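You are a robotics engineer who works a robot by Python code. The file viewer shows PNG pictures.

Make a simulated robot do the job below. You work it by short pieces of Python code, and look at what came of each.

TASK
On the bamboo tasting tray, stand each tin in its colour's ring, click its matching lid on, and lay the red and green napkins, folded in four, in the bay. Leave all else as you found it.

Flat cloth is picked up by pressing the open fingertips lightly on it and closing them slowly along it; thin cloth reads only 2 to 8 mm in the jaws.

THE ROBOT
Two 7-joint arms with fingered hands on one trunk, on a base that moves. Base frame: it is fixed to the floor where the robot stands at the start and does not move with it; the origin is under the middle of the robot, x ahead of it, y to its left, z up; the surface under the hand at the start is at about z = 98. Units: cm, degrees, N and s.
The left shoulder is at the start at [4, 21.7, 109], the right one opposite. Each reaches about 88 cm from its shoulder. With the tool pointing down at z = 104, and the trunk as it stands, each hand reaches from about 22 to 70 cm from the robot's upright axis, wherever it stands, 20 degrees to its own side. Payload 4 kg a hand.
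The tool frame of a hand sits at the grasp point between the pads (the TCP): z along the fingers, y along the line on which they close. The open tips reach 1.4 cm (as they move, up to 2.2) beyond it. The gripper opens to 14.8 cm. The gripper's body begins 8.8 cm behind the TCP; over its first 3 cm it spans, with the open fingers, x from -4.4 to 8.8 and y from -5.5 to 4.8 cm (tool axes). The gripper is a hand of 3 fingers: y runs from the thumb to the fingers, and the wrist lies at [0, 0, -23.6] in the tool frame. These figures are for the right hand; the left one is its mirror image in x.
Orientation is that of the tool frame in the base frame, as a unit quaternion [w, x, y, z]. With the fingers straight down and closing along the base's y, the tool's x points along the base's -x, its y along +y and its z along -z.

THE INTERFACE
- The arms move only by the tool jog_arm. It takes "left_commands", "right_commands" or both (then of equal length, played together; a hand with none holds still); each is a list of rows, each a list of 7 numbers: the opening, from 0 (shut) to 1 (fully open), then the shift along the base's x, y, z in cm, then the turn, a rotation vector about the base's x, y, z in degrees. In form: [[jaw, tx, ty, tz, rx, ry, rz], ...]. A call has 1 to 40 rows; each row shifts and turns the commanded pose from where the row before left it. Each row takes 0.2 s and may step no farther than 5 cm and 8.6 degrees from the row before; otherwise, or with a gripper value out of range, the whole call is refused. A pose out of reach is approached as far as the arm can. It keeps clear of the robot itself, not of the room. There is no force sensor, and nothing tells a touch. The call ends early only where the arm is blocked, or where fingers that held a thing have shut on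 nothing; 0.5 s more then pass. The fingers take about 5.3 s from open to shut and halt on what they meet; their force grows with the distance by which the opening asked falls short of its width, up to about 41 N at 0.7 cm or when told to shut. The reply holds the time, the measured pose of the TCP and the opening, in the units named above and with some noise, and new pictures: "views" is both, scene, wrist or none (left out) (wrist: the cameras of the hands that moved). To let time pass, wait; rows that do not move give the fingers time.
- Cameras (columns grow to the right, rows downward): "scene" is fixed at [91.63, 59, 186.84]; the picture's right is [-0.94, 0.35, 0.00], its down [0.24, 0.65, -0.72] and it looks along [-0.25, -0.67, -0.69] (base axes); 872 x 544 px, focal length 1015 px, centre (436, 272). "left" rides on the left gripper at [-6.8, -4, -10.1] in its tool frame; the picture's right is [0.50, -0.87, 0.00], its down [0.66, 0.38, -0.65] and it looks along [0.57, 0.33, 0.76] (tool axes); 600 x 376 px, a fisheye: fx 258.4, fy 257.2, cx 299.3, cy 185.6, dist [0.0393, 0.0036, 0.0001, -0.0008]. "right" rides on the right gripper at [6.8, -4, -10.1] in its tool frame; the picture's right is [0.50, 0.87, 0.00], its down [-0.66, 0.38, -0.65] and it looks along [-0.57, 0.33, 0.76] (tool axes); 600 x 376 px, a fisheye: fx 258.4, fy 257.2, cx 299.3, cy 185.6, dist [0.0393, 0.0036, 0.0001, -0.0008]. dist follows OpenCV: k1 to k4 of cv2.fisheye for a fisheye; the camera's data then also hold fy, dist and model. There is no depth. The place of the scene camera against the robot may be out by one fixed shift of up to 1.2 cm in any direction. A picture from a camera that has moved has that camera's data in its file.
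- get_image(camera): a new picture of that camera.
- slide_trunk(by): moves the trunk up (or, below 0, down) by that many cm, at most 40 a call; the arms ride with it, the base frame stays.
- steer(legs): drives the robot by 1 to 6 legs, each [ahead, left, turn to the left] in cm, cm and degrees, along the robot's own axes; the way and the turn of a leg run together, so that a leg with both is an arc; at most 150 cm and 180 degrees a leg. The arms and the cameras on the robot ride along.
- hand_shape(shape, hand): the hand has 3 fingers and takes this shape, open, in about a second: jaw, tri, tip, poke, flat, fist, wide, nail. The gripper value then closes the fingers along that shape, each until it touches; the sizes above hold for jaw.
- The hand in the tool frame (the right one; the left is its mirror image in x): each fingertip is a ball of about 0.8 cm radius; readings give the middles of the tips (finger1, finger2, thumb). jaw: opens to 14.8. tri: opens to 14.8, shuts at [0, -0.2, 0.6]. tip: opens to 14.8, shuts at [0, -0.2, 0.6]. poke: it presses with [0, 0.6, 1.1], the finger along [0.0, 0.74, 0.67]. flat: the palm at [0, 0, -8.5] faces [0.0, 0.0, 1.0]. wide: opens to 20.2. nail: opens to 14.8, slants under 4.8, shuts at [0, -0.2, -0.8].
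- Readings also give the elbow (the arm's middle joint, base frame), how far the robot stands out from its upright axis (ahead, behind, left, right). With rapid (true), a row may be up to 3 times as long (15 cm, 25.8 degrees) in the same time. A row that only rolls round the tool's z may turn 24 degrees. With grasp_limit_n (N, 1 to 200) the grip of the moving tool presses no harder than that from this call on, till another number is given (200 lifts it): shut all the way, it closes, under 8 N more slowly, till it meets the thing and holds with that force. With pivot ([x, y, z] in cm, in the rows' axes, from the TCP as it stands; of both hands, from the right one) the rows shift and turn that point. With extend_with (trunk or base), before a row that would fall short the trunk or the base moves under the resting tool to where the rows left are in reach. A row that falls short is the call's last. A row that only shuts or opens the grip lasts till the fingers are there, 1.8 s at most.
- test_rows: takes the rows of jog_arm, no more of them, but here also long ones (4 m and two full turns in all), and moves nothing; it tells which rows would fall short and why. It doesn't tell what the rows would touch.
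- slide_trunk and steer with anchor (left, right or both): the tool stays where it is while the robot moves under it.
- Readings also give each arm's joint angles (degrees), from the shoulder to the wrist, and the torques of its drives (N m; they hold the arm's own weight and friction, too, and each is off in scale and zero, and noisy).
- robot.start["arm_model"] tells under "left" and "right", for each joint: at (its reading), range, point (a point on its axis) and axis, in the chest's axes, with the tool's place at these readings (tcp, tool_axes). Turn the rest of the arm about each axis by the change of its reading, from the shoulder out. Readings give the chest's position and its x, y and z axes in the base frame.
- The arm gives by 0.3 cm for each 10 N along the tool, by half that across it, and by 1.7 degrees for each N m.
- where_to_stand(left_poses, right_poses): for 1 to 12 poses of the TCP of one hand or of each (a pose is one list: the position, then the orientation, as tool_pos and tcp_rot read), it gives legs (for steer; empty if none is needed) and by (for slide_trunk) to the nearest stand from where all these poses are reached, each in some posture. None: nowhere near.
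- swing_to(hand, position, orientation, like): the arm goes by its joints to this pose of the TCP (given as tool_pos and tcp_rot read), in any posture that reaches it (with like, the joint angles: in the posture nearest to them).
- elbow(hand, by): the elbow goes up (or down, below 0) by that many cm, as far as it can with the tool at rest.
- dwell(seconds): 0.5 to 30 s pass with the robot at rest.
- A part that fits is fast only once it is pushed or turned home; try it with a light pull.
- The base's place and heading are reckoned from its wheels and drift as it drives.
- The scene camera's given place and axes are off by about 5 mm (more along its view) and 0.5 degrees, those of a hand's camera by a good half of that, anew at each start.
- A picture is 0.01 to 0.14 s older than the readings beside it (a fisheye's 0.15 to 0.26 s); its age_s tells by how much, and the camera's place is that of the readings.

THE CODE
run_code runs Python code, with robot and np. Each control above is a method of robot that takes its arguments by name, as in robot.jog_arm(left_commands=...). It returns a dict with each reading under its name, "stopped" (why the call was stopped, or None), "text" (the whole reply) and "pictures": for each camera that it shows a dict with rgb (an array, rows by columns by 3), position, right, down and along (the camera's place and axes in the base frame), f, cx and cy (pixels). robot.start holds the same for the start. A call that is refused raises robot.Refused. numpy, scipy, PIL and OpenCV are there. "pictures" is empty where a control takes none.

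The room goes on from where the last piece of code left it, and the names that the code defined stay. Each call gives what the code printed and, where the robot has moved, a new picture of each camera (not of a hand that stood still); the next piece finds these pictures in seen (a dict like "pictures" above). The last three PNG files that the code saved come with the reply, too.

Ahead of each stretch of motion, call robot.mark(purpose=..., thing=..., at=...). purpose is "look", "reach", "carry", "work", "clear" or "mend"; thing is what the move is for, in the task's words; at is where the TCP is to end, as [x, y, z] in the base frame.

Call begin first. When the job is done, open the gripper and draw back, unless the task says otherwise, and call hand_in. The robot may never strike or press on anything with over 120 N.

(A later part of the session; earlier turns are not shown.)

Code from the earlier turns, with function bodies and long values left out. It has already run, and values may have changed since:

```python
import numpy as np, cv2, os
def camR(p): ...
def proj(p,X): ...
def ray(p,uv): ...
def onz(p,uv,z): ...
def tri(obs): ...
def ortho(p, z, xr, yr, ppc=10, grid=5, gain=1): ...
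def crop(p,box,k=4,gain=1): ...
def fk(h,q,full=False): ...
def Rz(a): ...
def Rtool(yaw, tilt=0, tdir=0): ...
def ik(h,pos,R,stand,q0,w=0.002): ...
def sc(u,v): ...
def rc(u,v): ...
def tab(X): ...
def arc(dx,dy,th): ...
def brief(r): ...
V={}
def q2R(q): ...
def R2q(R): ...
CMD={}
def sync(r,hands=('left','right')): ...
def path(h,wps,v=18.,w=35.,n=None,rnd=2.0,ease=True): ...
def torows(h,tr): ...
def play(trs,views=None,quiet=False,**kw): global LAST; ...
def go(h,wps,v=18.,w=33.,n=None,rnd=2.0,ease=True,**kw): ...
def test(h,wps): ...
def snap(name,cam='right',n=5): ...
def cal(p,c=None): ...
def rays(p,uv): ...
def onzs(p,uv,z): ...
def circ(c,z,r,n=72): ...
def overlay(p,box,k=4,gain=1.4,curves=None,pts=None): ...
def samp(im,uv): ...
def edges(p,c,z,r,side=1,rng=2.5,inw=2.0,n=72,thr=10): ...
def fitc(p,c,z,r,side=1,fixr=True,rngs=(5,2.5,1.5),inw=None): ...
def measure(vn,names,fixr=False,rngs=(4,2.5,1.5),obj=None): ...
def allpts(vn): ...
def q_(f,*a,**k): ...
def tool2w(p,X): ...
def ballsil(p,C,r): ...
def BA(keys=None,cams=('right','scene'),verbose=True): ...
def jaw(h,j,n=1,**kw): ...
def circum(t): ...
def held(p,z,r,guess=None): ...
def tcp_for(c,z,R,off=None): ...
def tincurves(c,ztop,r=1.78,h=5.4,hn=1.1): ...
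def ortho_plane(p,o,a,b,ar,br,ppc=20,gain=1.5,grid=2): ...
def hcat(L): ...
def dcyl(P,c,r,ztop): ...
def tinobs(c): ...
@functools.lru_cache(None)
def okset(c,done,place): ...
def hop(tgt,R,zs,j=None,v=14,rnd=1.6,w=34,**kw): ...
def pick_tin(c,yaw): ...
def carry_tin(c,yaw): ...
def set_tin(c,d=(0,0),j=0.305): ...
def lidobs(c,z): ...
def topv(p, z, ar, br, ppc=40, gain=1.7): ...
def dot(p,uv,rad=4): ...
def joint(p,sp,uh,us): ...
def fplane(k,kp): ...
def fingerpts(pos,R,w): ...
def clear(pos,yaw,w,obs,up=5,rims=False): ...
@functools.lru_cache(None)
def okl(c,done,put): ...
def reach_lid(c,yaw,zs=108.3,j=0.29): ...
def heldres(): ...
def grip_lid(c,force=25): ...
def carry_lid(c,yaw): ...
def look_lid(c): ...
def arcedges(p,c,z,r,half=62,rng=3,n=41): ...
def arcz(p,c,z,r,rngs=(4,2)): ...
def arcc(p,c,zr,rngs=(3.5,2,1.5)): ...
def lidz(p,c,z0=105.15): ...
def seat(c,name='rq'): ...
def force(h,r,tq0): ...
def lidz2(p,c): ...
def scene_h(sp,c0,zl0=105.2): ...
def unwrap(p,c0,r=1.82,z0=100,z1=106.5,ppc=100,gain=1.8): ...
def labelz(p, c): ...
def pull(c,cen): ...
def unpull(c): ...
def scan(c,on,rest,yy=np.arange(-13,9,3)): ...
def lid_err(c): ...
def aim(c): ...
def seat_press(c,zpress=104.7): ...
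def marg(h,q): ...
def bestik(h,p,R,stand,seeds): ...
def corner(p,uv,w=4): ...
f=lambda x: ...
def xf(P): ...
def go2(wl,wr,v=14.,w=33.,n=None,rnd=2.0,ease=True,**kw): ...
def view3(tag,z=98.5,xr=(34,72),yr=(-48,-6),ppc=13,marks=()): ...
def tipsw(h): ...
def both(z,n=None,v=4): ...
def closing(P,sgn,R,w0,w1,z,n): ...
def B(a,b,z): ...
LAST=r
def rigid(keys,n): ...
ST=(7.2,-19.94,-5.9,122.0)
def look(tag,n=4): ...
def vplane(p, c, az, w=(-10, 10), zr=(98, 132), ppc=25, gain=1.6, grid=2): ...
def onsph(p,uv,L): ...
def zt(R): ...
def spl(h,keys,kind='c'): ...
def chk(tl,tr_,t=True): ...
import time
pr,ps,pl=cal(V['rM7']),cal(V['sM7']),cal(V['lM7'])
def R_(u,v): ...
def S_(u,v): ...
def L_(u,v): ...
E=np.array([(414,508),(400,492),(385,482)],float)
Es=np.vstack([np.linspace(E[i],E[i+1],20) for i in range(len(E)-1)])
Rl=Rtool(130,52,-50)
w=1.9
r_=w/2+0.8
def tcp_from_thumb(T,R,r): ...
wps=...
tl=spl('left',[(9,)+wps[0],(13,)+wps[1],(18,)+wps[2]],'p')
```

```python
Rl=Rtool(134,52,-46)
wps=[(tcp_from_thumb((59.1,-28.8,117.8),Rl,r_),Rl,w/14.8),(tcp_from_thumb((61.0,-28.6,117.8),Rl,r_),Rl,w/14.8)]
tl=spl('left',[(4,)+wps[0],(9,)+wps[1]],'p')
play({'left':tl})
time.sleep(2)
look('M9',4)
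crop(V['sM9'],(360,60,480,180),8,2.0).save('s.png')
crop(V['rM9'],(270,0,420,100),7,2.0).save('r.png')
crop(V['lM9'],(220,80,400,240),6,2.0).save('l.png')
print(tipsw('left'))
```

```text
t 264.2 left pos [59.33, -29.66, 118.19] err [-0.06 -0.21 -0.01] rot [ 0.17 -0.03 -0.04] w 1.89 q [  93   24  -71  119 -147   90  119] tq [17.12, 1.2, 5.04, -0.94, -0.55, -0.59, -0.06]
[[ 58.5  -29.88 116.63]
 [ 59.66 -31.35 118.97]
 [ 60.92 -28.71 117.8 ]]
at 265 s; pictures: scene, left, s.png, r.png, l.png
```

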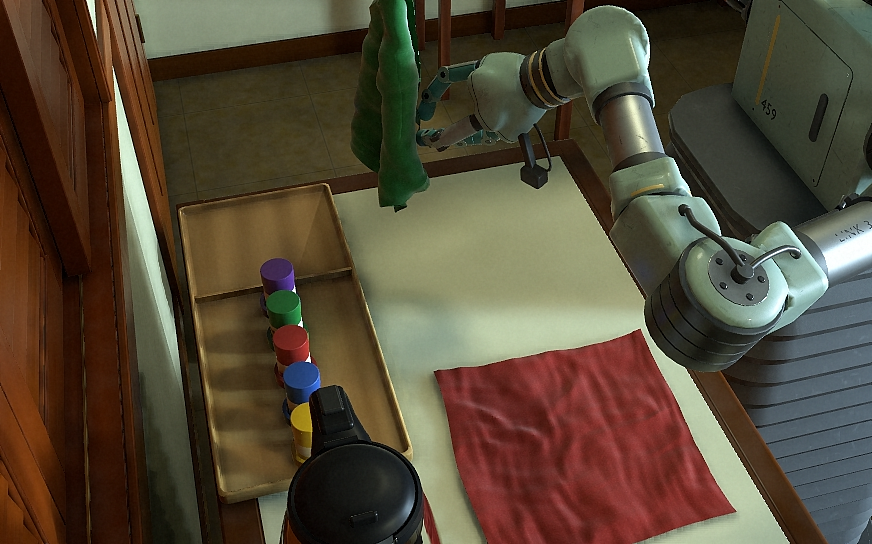

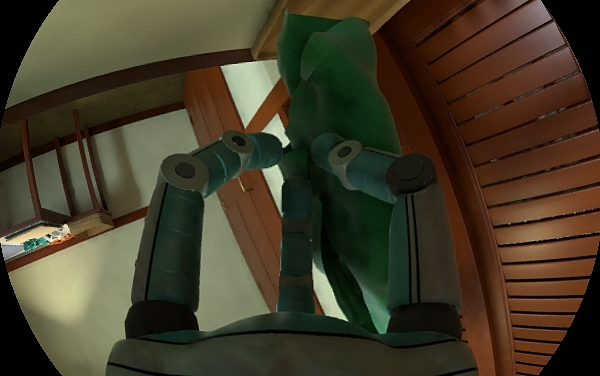

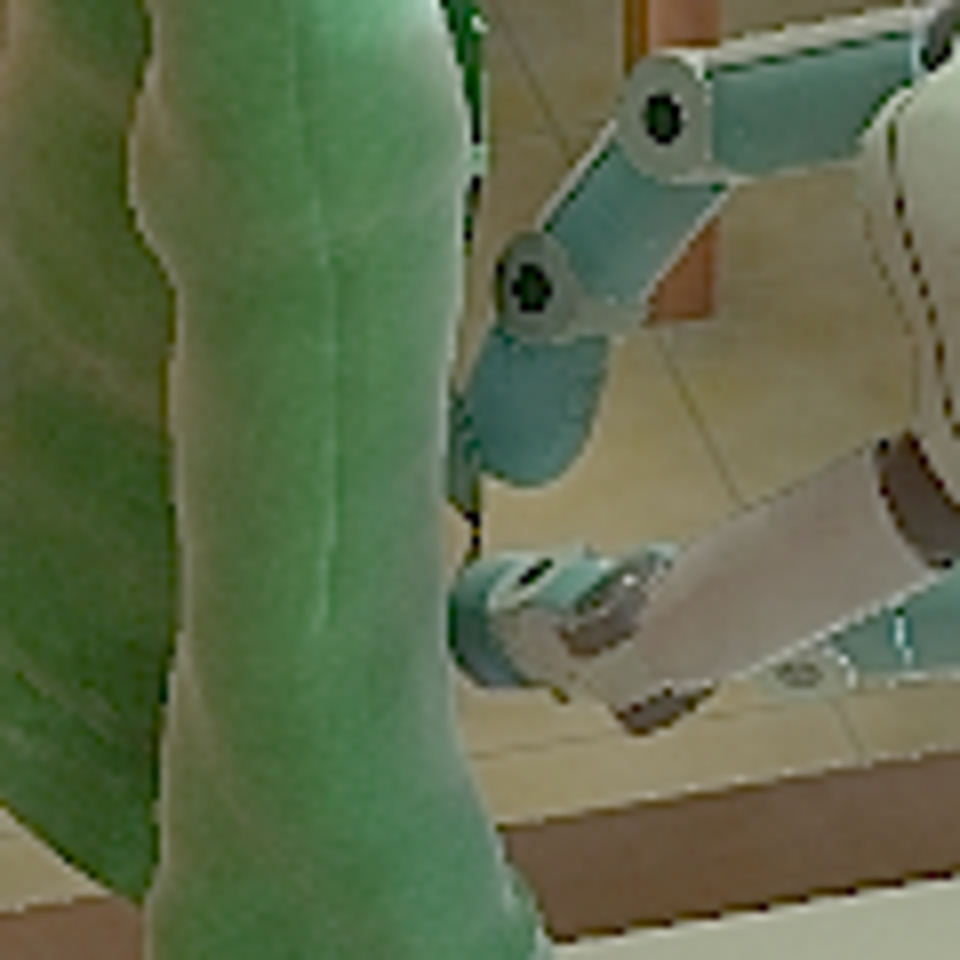

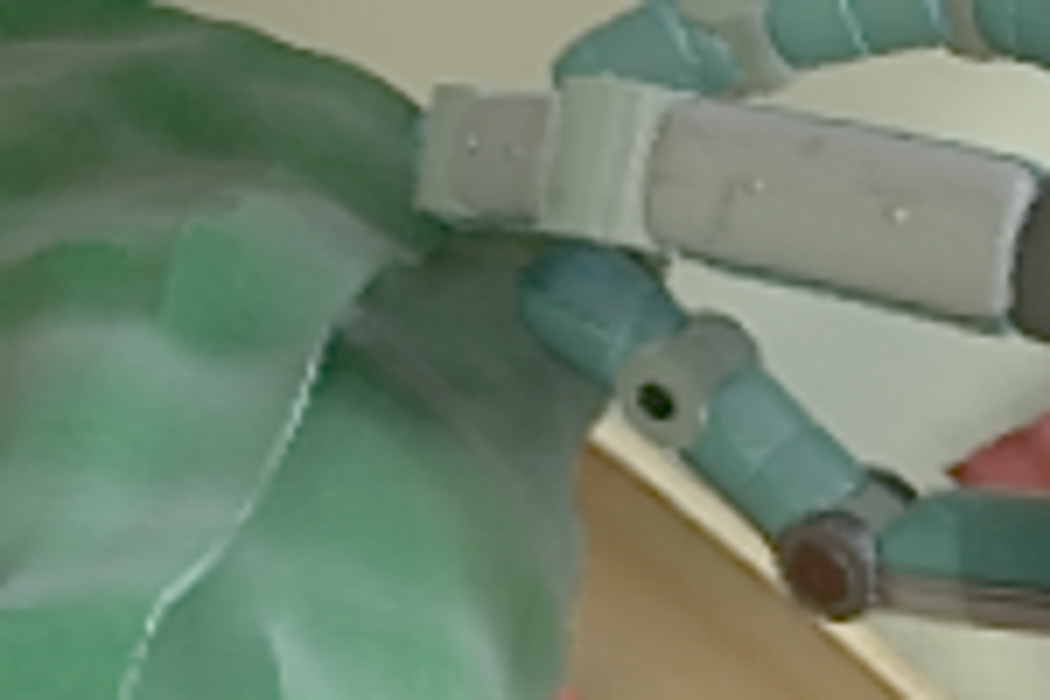

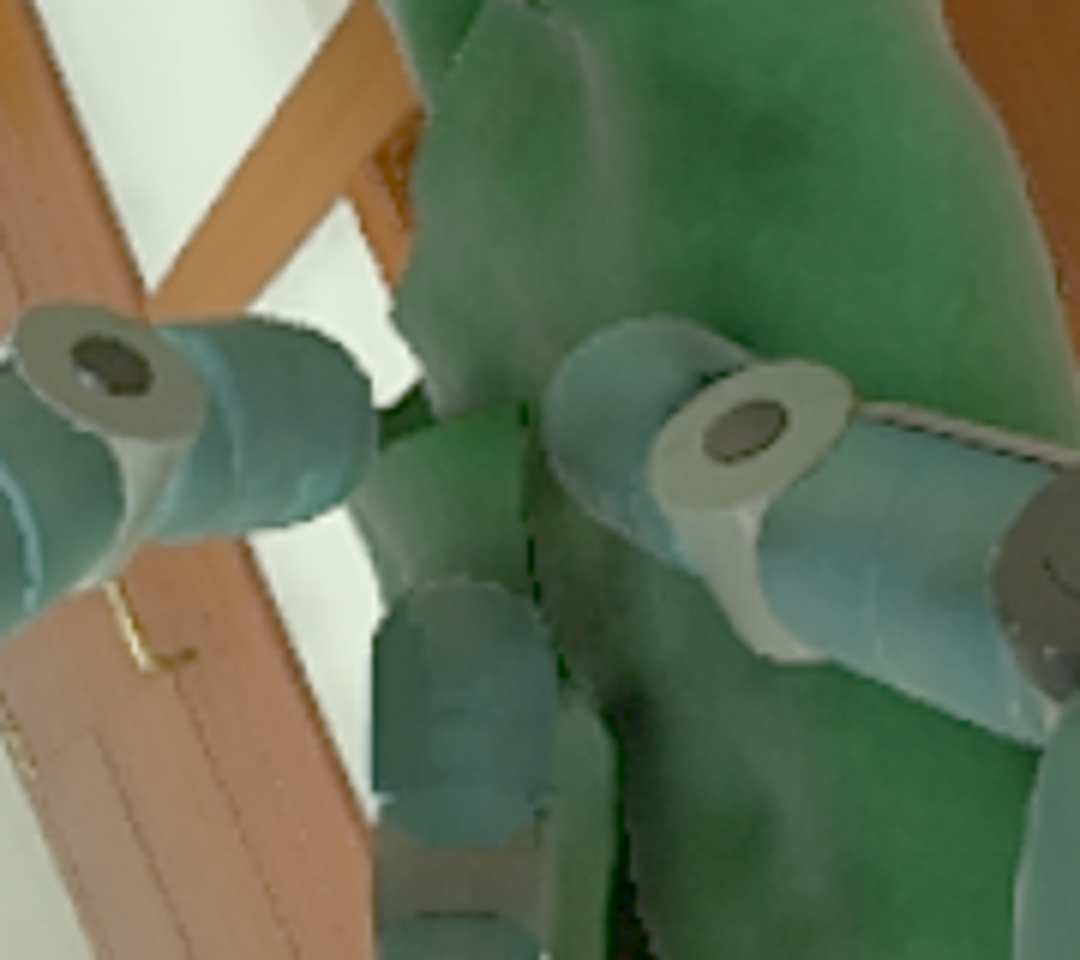

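```python
pr,ps,pl=cal(V['rM9']),cal(V['sM9']),cal(V['lM9'])
X=tri([(pl,np.array([220+522/6-.5,80+402/6-.5])),(ps,np.array([360+474/8-.5,60+558/8-.5]))]);print(X,(proj(pr,X[0])-[270,0]+.5)*7)
for nm,p in (('l',pl),('s',ps),('r',pr)): print(nm,proj(p,tipsw('left')).round(1))
hcat([overlay(V['sM9'],(400,80,460,160),10,2.0,curves=[],pts=proj(ps,tipsw('left'))),overlay(V['rM9'],(300,0,400,80),10,2.0,curves=[],pts=proj(pr,tipsw('left')))]).save('o.png')
```

```text
(array([ 60.88, -30.97, 117.01]), [np.float64(0.24914620902268111), np.float64(0.2491462090226933)]) [456.68 191.59]
l [[271.3 151.3]
 [298.6 190.9]
 [330.6 151.2]]
s [[440.9 134.9]
 [426.8 113.1]
 [424.5 136.8]]
r [[356.5  14.3]
 [337.9  22.8]
 [352.3  41.3]]
at 265 s; pictures: o.png
```

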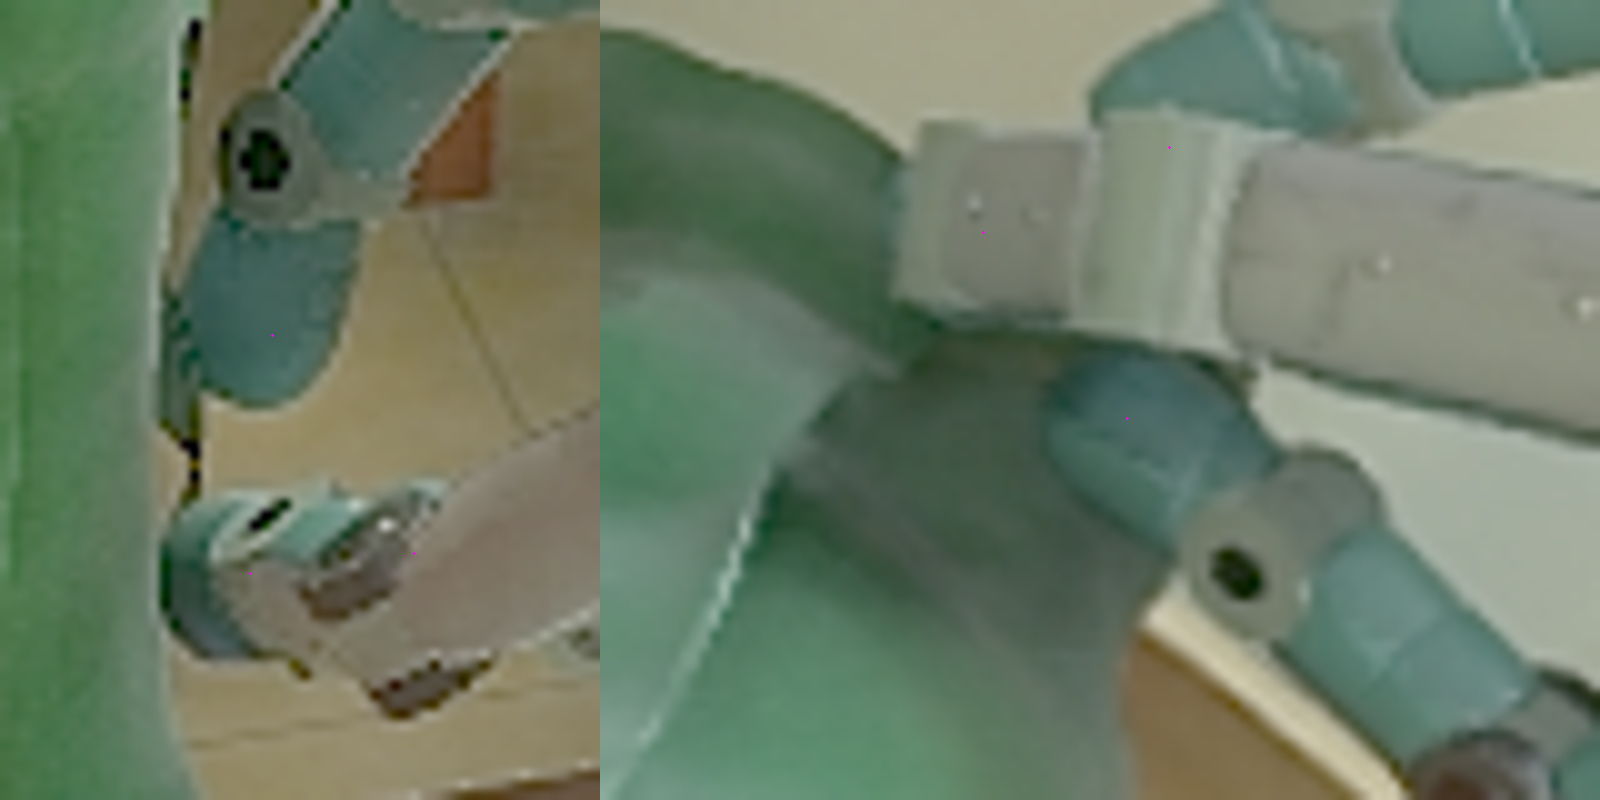

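```python
Rl=Rtool(120,54,-60); w=3.8; r_=w/2+0.8
tl=spl('left',[(6,tcp_from_thumb((61.2,-28.6,117.8),Rl,r_),Rl,w/14.8)],'p')
play({'left':tl})
time.sleep(2)
look('M10',4)
crop(V['sM10'],(360,60,480,180),8,2.0).save('s.png')
crop(V['rM10'],(270,0,420,100),7,2.0).save('r.png')
crop(V['lM10'],(220,80,400,240),6,2.0).save('l.png')
print(tipsw('left'))
```

```text
t 266.2 left pos [58.56, -29.68, 118.24] err [-0.04 -0.19  0.06] rot [ 0.08 -0.12  0.26] w 3.78 q [  89   28  -68  117 -134   78  105] tq [18.16, 0.28, 5.08, -0.36, -0.39, -0.68, -0.03]
[[ 56.87 -29.57 115.93]
 [ 58.38 -31.95 119.76]
 [ 61.14 -28.76 117.92]]
at 266 s; pictures: scene, left, s.png, r.png, l.png
```

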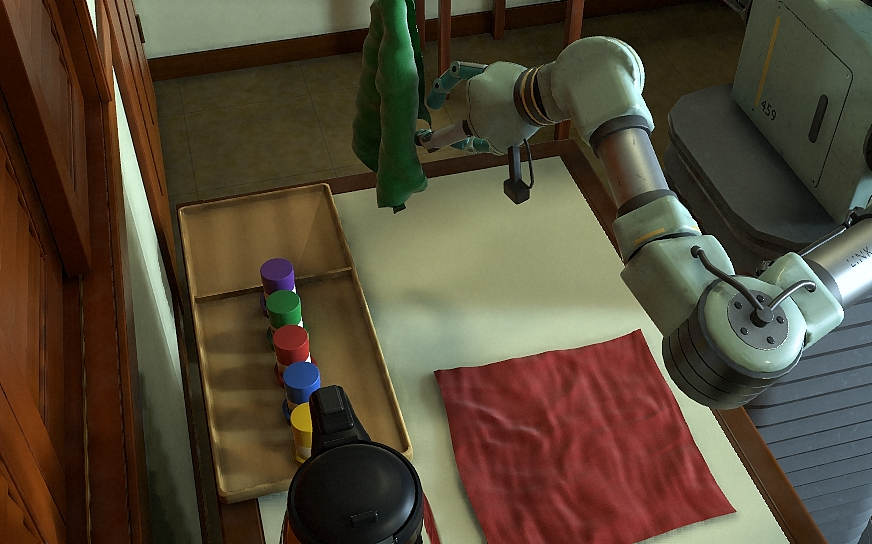

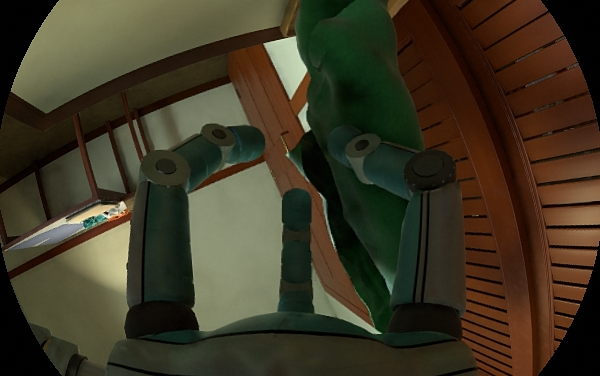

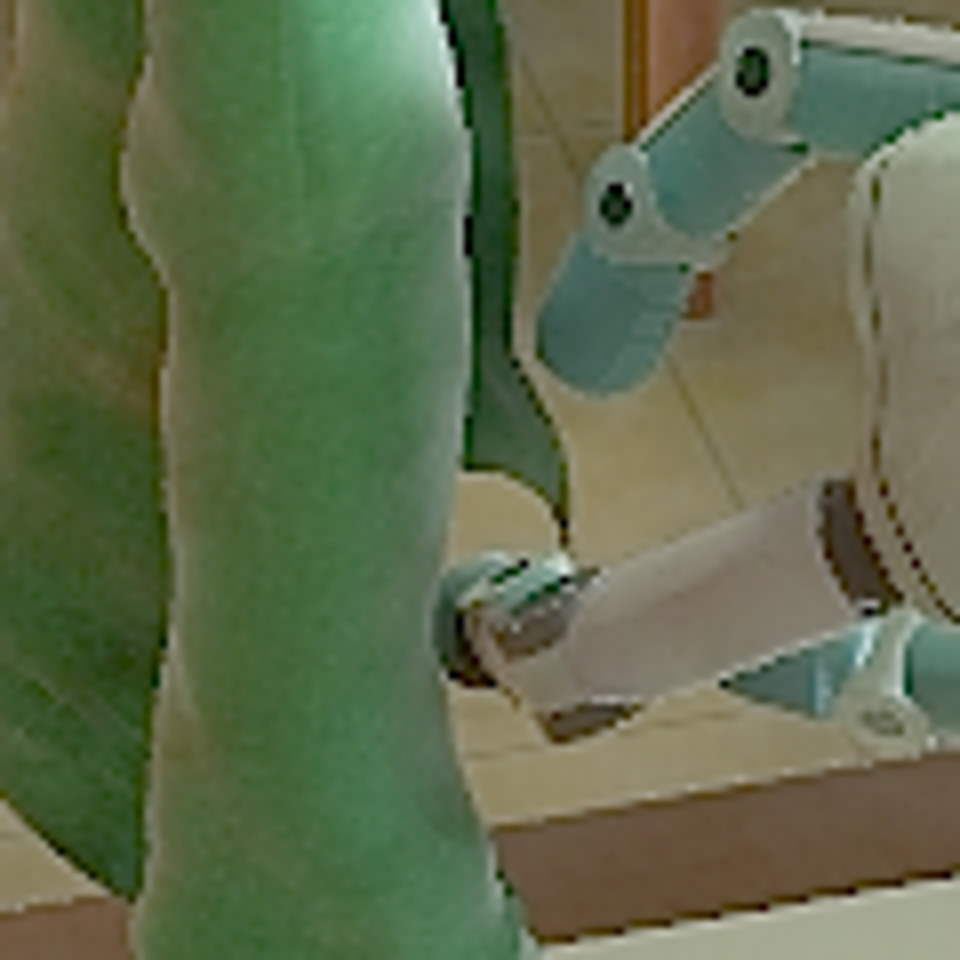

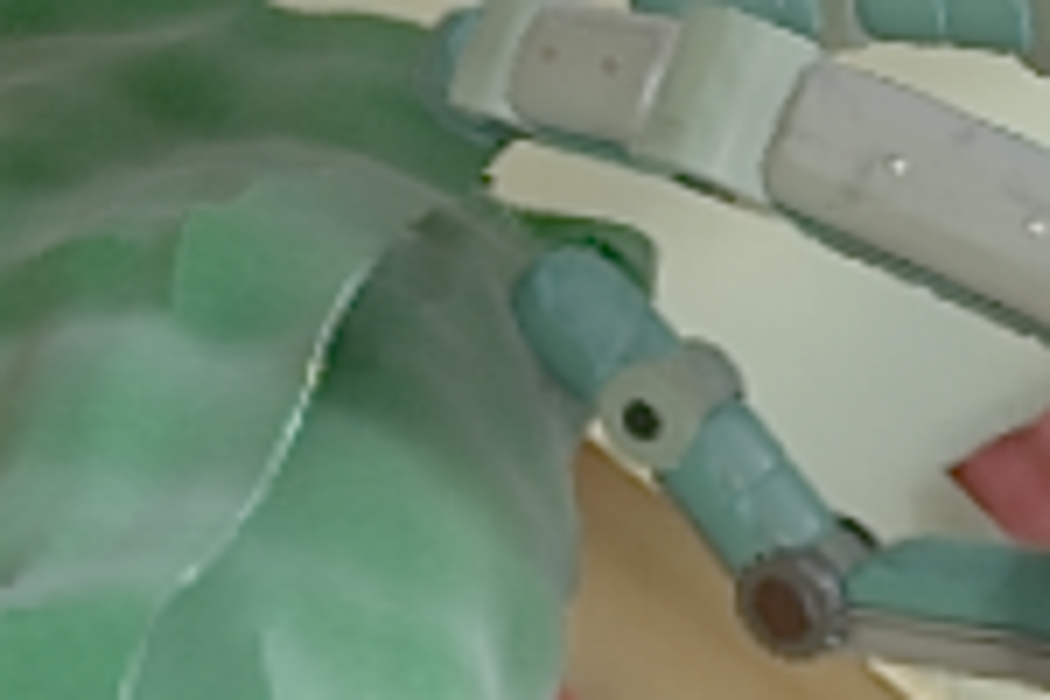

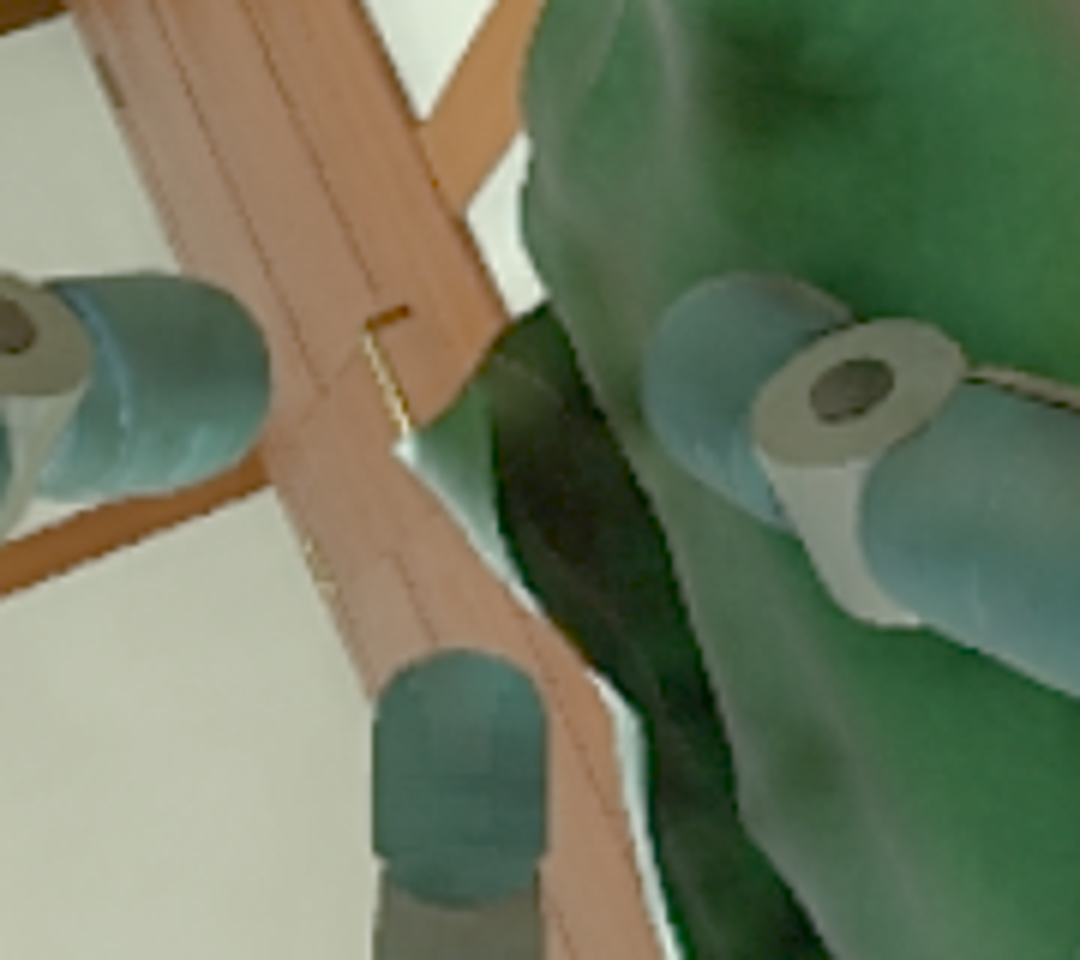

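```python
pr,ps,pl=cal(V['rM10']),cal(V['sM10']),cal(V['lM10'])
X=tri([(pl,np.array([220+490/6-.5,80+368/6-.5])),(ps,np.array([360+565/8-.5,60+550/8-.5])),(pr,np.array([270+487/7-.5,180/7-.5]))]);print(X)
Dp=X[0]
Th=np.array([Dp[0]+1.5,Dp[1]-1.6,Dp[2]+1.0]);print(Th)
tl=spl('left',[(6,tcp_from_thumb(Th,Rl,r_),Rl,w/14.8)],'p')
play({'left':tl})
time.sleep(1)
look('M11',4)
crop(V['sM11'],(360,60,480,180),8,2.0).save('s.png')
crop(V['lM11'],(220,80,400,240),6,2.0).save('l.png')
print(tipsw('left'))
```

```text
(array([ 59.83, -30.75, 117.  ]), [np.float64(0.45787848983003454), np.float64(0.40833689754451646), np.float64(0.6100829271325237)])
[ 61.33 -32.35 118.  ]
t 267.8 left pos [58.65, -33.42, 118.42] err [-0.08 -0.17  0.03] rot [ 0.15 -0.1   0.23] w 3.78 q [  90   22  -69  113 -137   78  107] tq [18.57, -0.04, 4.94, -0.34, -0.58, -0.58, 0.03]
[[ 56.96 -33.31 116.11]
 [ 58.47 -35.7  119.93]
 [ 61.23 -32.5  118.1 ]]
at 270 s; pictures: scene, left, s.png, l.png
```

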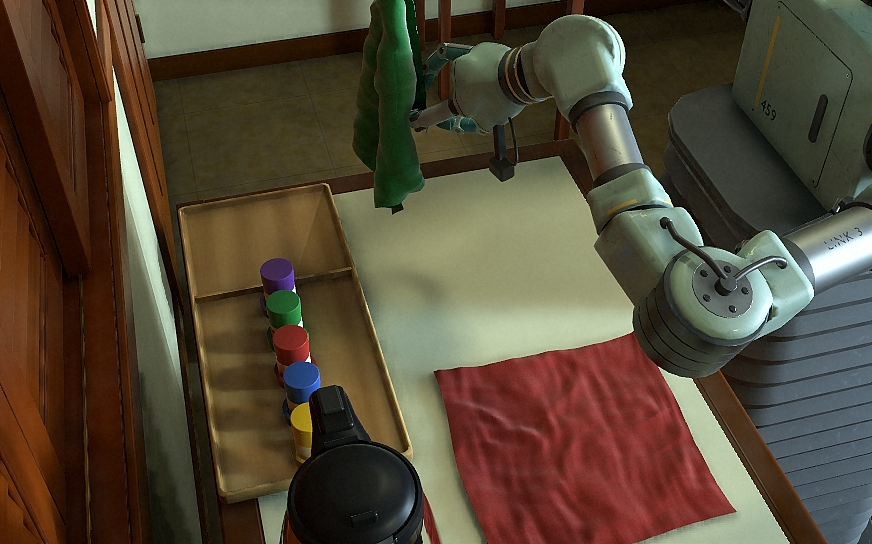

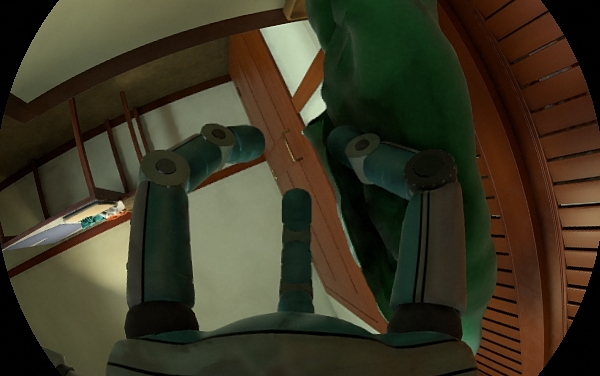

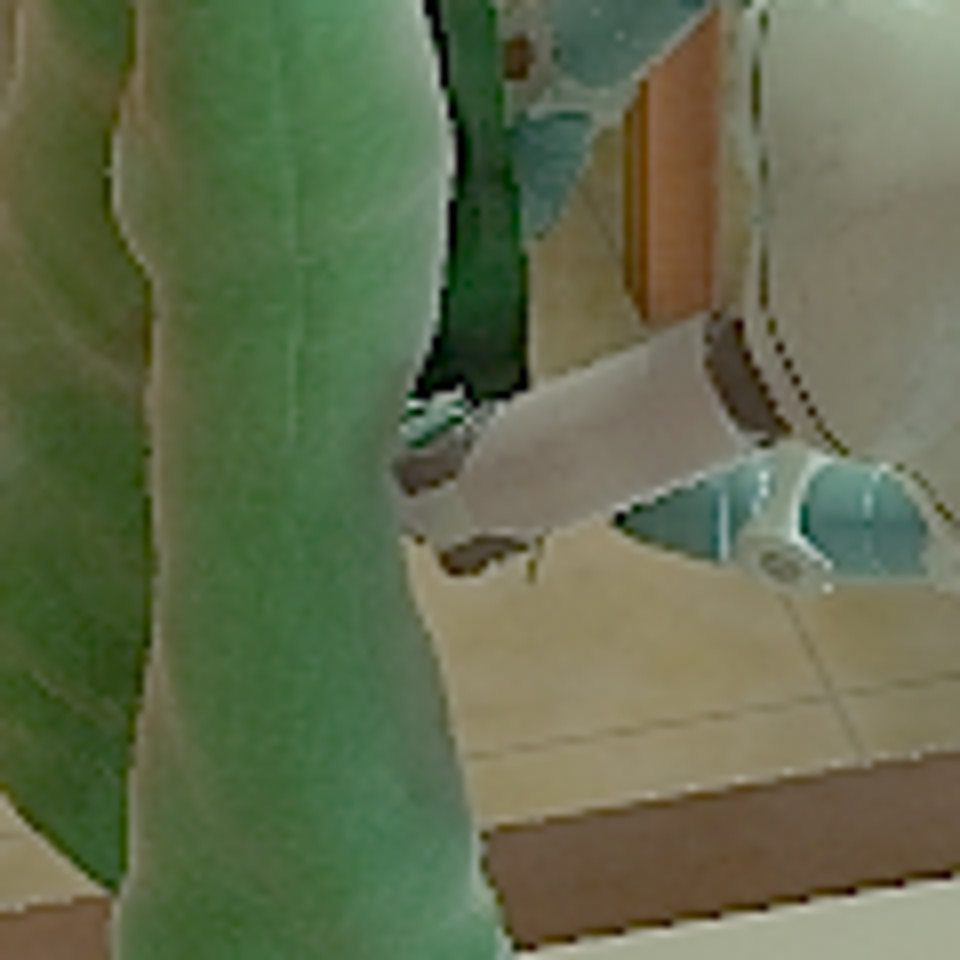

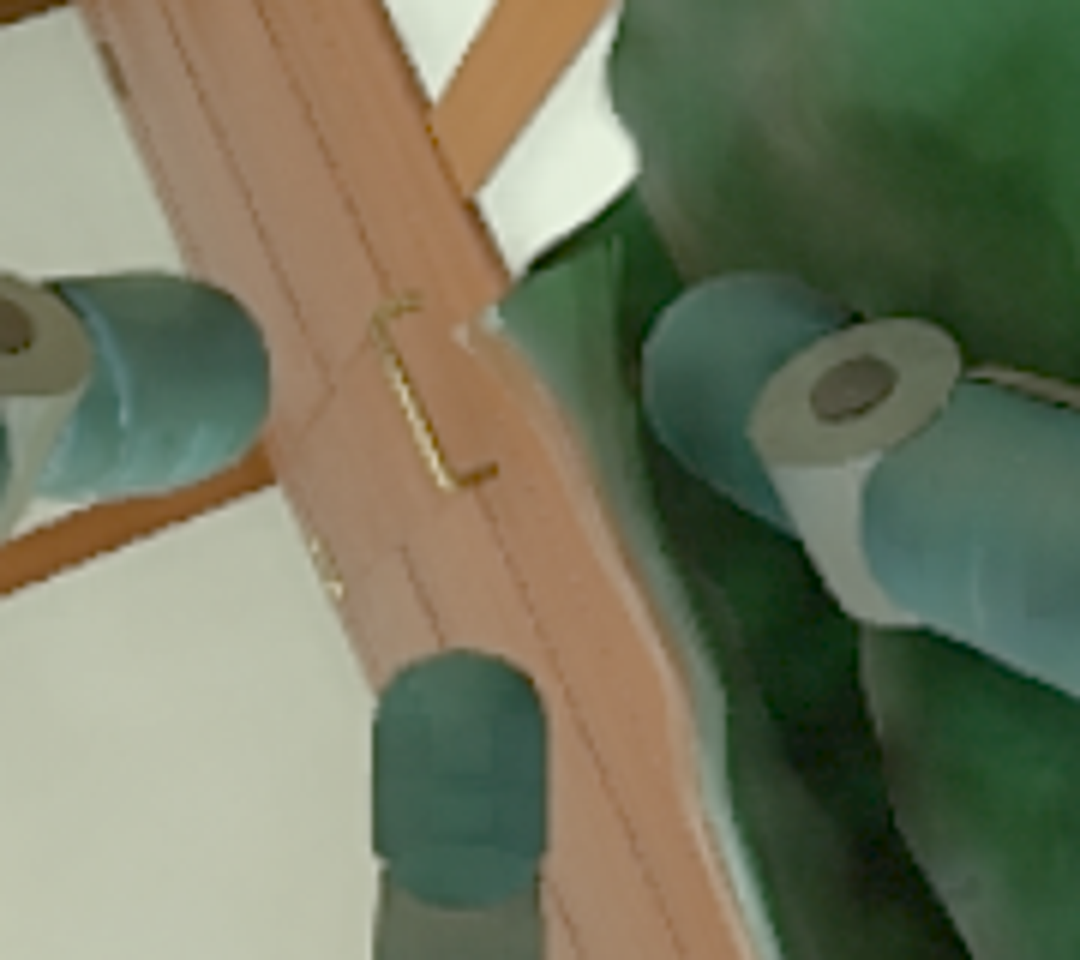

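```python
ps,pl=cal(V['sM11']),cal(V['lM11'])
X=tri([(pl,np.array([220+612/6-.5,80+240/6-.5])),(ps,np.array([360+531/8-.5,60+582/8-.5]))]);print(X)
Dp=X[0]; assert np.linalg.norm(Dp-[60,-30.7,117])<1.2
Cn=Dp+np.array([-0.25,-1.6,1.0]); p1=Cn-0.5*Rl[:,2]; p0=CMD['left'][0]; print(p0,p1)
play({'left':[(p0+(p1-p0)*min(1,k/7),Rl,max(0,w*(1-k/8))/14.8) for k in range(1,10)]})
look('M12',3)
crop(V['sM12'],(360,60,480,180),8,2.0).save('s.png')
crop(V['lM12'],(220,80,400,240),6,2.0).save('l.png')
print(LAST['left_fingertips'],LAST['left_width'],LAST['right_width'])
```

```text
(array([ 59.94, -30.86, 116.79]), [np.float64(0.06343051614698857), np.float64(0.06343051614696803)])
[ 58.73 -33.25 118.39] [ 59.49 -32.11 118.08]
t 272.1 left pos [59.41, -32.3, 118.17] err [-0.08 -0.19  0.09] rot [ 0.15 -0.1   0.23] w 1.44 q [  89   24  -68  113 -136   77  105] tq [18.18, 0.43, 4.91, -0.01, -0.47, -0.59, 0.0]
[[-0.5, 0.29, 0.1], [0.48, 0.24, 0.22], [-0.03, -0.91, 0.18]] 1.44 1.19
at 274 s; pictures: scene, left, s.png, l.png
```

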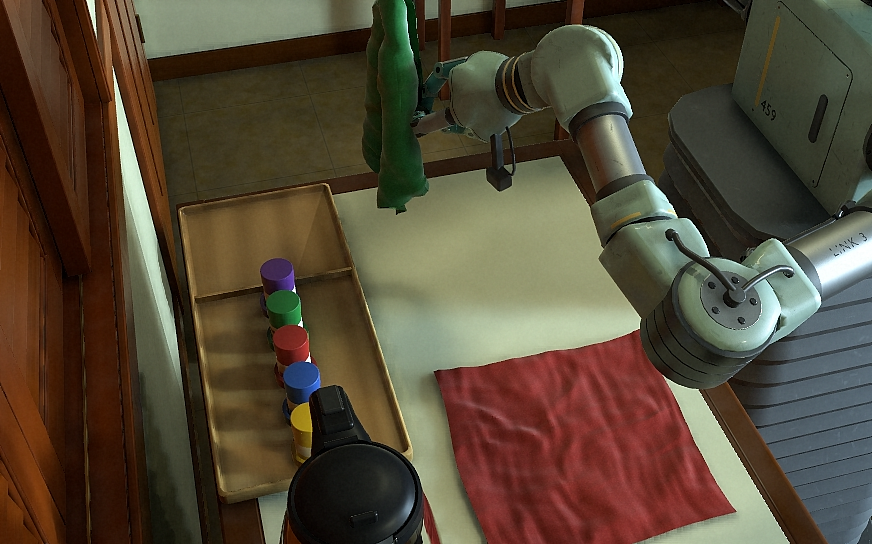

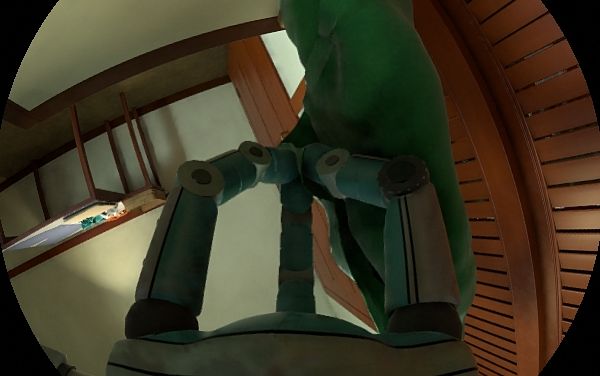

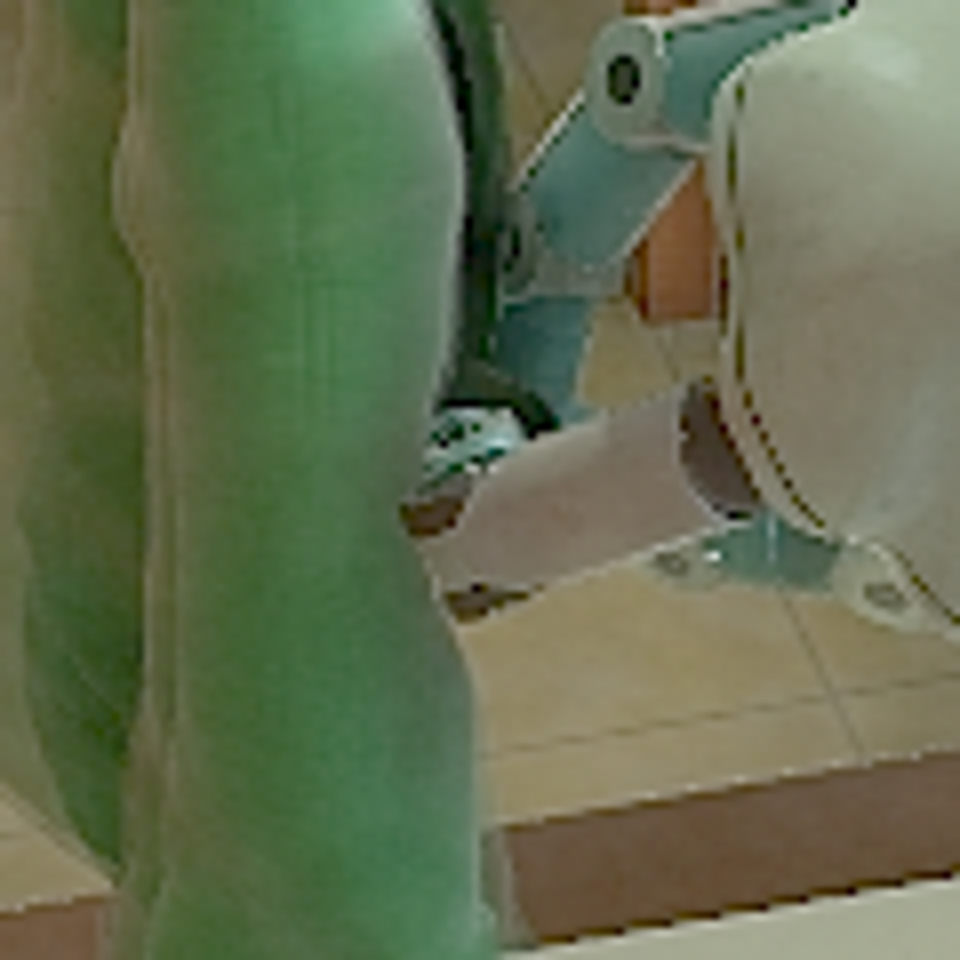

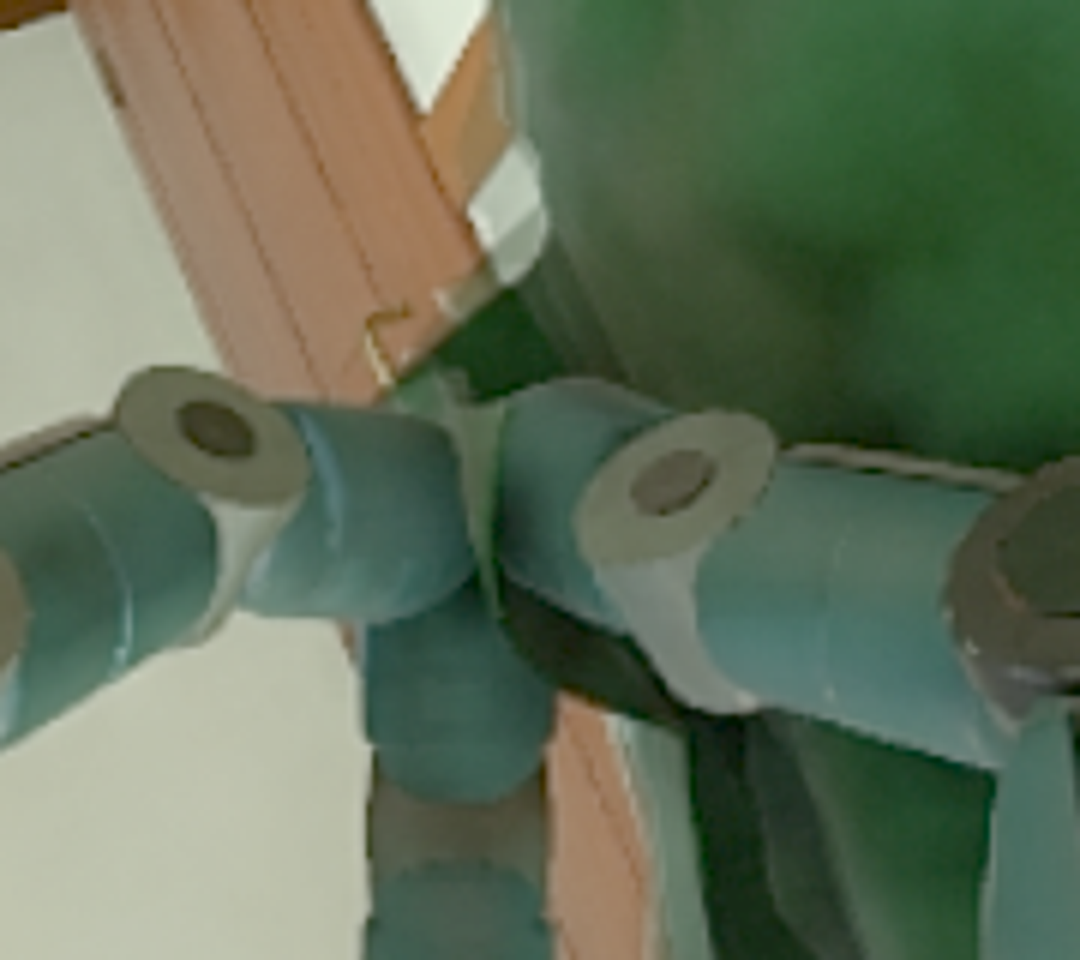

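```python
tr_=spl('right',[(11,(62,-30.5,134),Rtool(-25,16,5)),(21,(62,-28,130.5),Rtool(-52,13,5)),(32,(61.5,-26,128),Rtool(-72,10,0))])
tl=spl('left',[(11,(54,-31,120.5),Rtool(124,42,-60)),(21,(48.3,-27.5,124),Rtool(134,20,-50)),(32,(44.5,-24.2,128),Rtool(144,0,-50))])
chk(tl,tr_)
print(bestik('right',tr_[-1][0],tr_[-1][1],ST,[LAST['right_joint angles']]),bestik('right',np.array([62,-38,111.]),tr_[-1][1],ST,[LAST['right_joint angles']]),bestik('right',np.array([64,-26,101.]),tr_[-1][1],ST,[LAST['right_joint angles']]))
```

```text
gap [18.3 18.2 18.  17.7 17.4 17.  16.7 16.4 16.1 15.8 15.6 15.5 15.3 15.2 15.2 15.1 15.1 15.  15.1 15.1 15.2 15.3 15.4 15.6 15.8 16.1 16.4 16.6 16.8 17.  17.1
 17.1]
left max step 0.83 2.9 min z 118.11
right max step 0.44 3.2 min z 128.0
every row is in reach
left fingertips at the last pose, as now bent (base frame): [[44.0, -24.6, 128.0], [44.8, -24.9, 127.9], [45.0, -23.6, 127.9]]
right fingertips at the last pose, as now bent (base frame): [[61.3, -25.7, 127.9], [61.9, -26.2, 128.0], [60.8, -26.5, 127.7]]
[ 113    4  -71   61 -147  148  156] e0.0 m16 elz137 [  88   24  -65   89 -155  141  162] e0.0 m9 elz123 [  78    8  -66   78 -162  132  170] e0.7 m2 elz116
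at 278 s; pictures: scene
```

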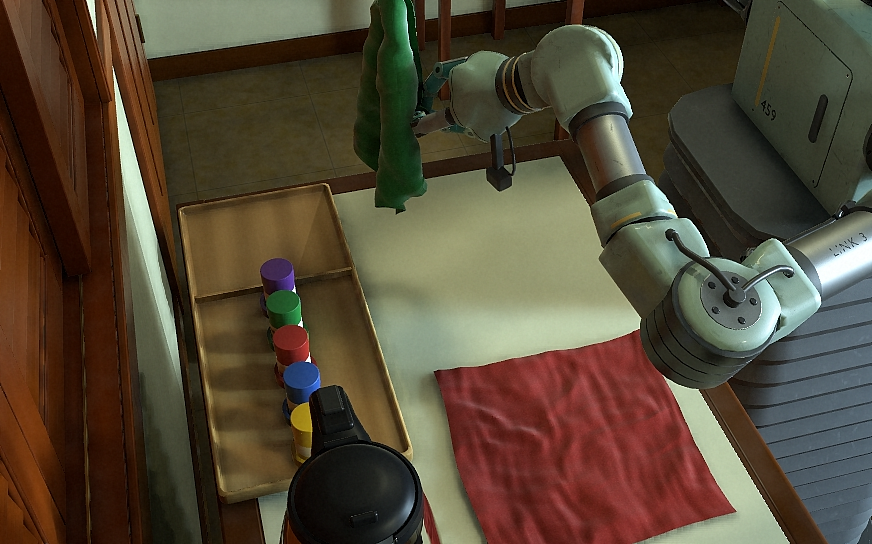

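```python
tr_=spl('right',[(11,(62,-30.5,134),Rtool(-24,16,5)),(21,(62,-28,130.5),Rtool(-48,13,5)),(30,(61.5,-26,128),Rtool(-62,10,0))])
tl=spl('left',[(11,(54,-31,120.5),Rtool(124,42,-60)),(21,(48.3,-27.5,124.5),Rtool(134,19,-50)),(30,(44.8,-24.2,128),Rtool(144,0,-50))])
robot.mark(purpose="mend",thing="green napkin",at=[44.8,-24.2,128])
play({'left':tl,'right':tr_})
time.sleep(2)
look('M13',4)
crop(V['sM13'],(350,0,650,280),4,1.8).save('s.png')
crop(V['rM13'],(0,0,600,376),2,1.6).save('r.png')
crop(V['lM13'],(0,0,600,376),2,1.6).save('l.png')
```

```text
t 285.0 left pos [44.75, -24.4, 128.13] err [-0.05 -0.2   0.13] rot [ 0.04 -0.25  0.11] w 1.4 q [ 125   10  -80   90 -103  131   99] tq [15.5, 3.8, 3.88, -3.55, -0.12, -0.02, 0.01]
t 285.0 right pos [61.42, -26.31, 128.06] err [-0.08 -0.31  0.06] rot [-0.1   0.28  0.16] w 1.19 q [ 117    6  -77   62 -135  141  152] tq [17.01, 1.54, 4.97, -1.71, 0.03, -0.04, -0.01]
at 286 s; pictures: scene, right, left, s.png, r.png, l.png
```

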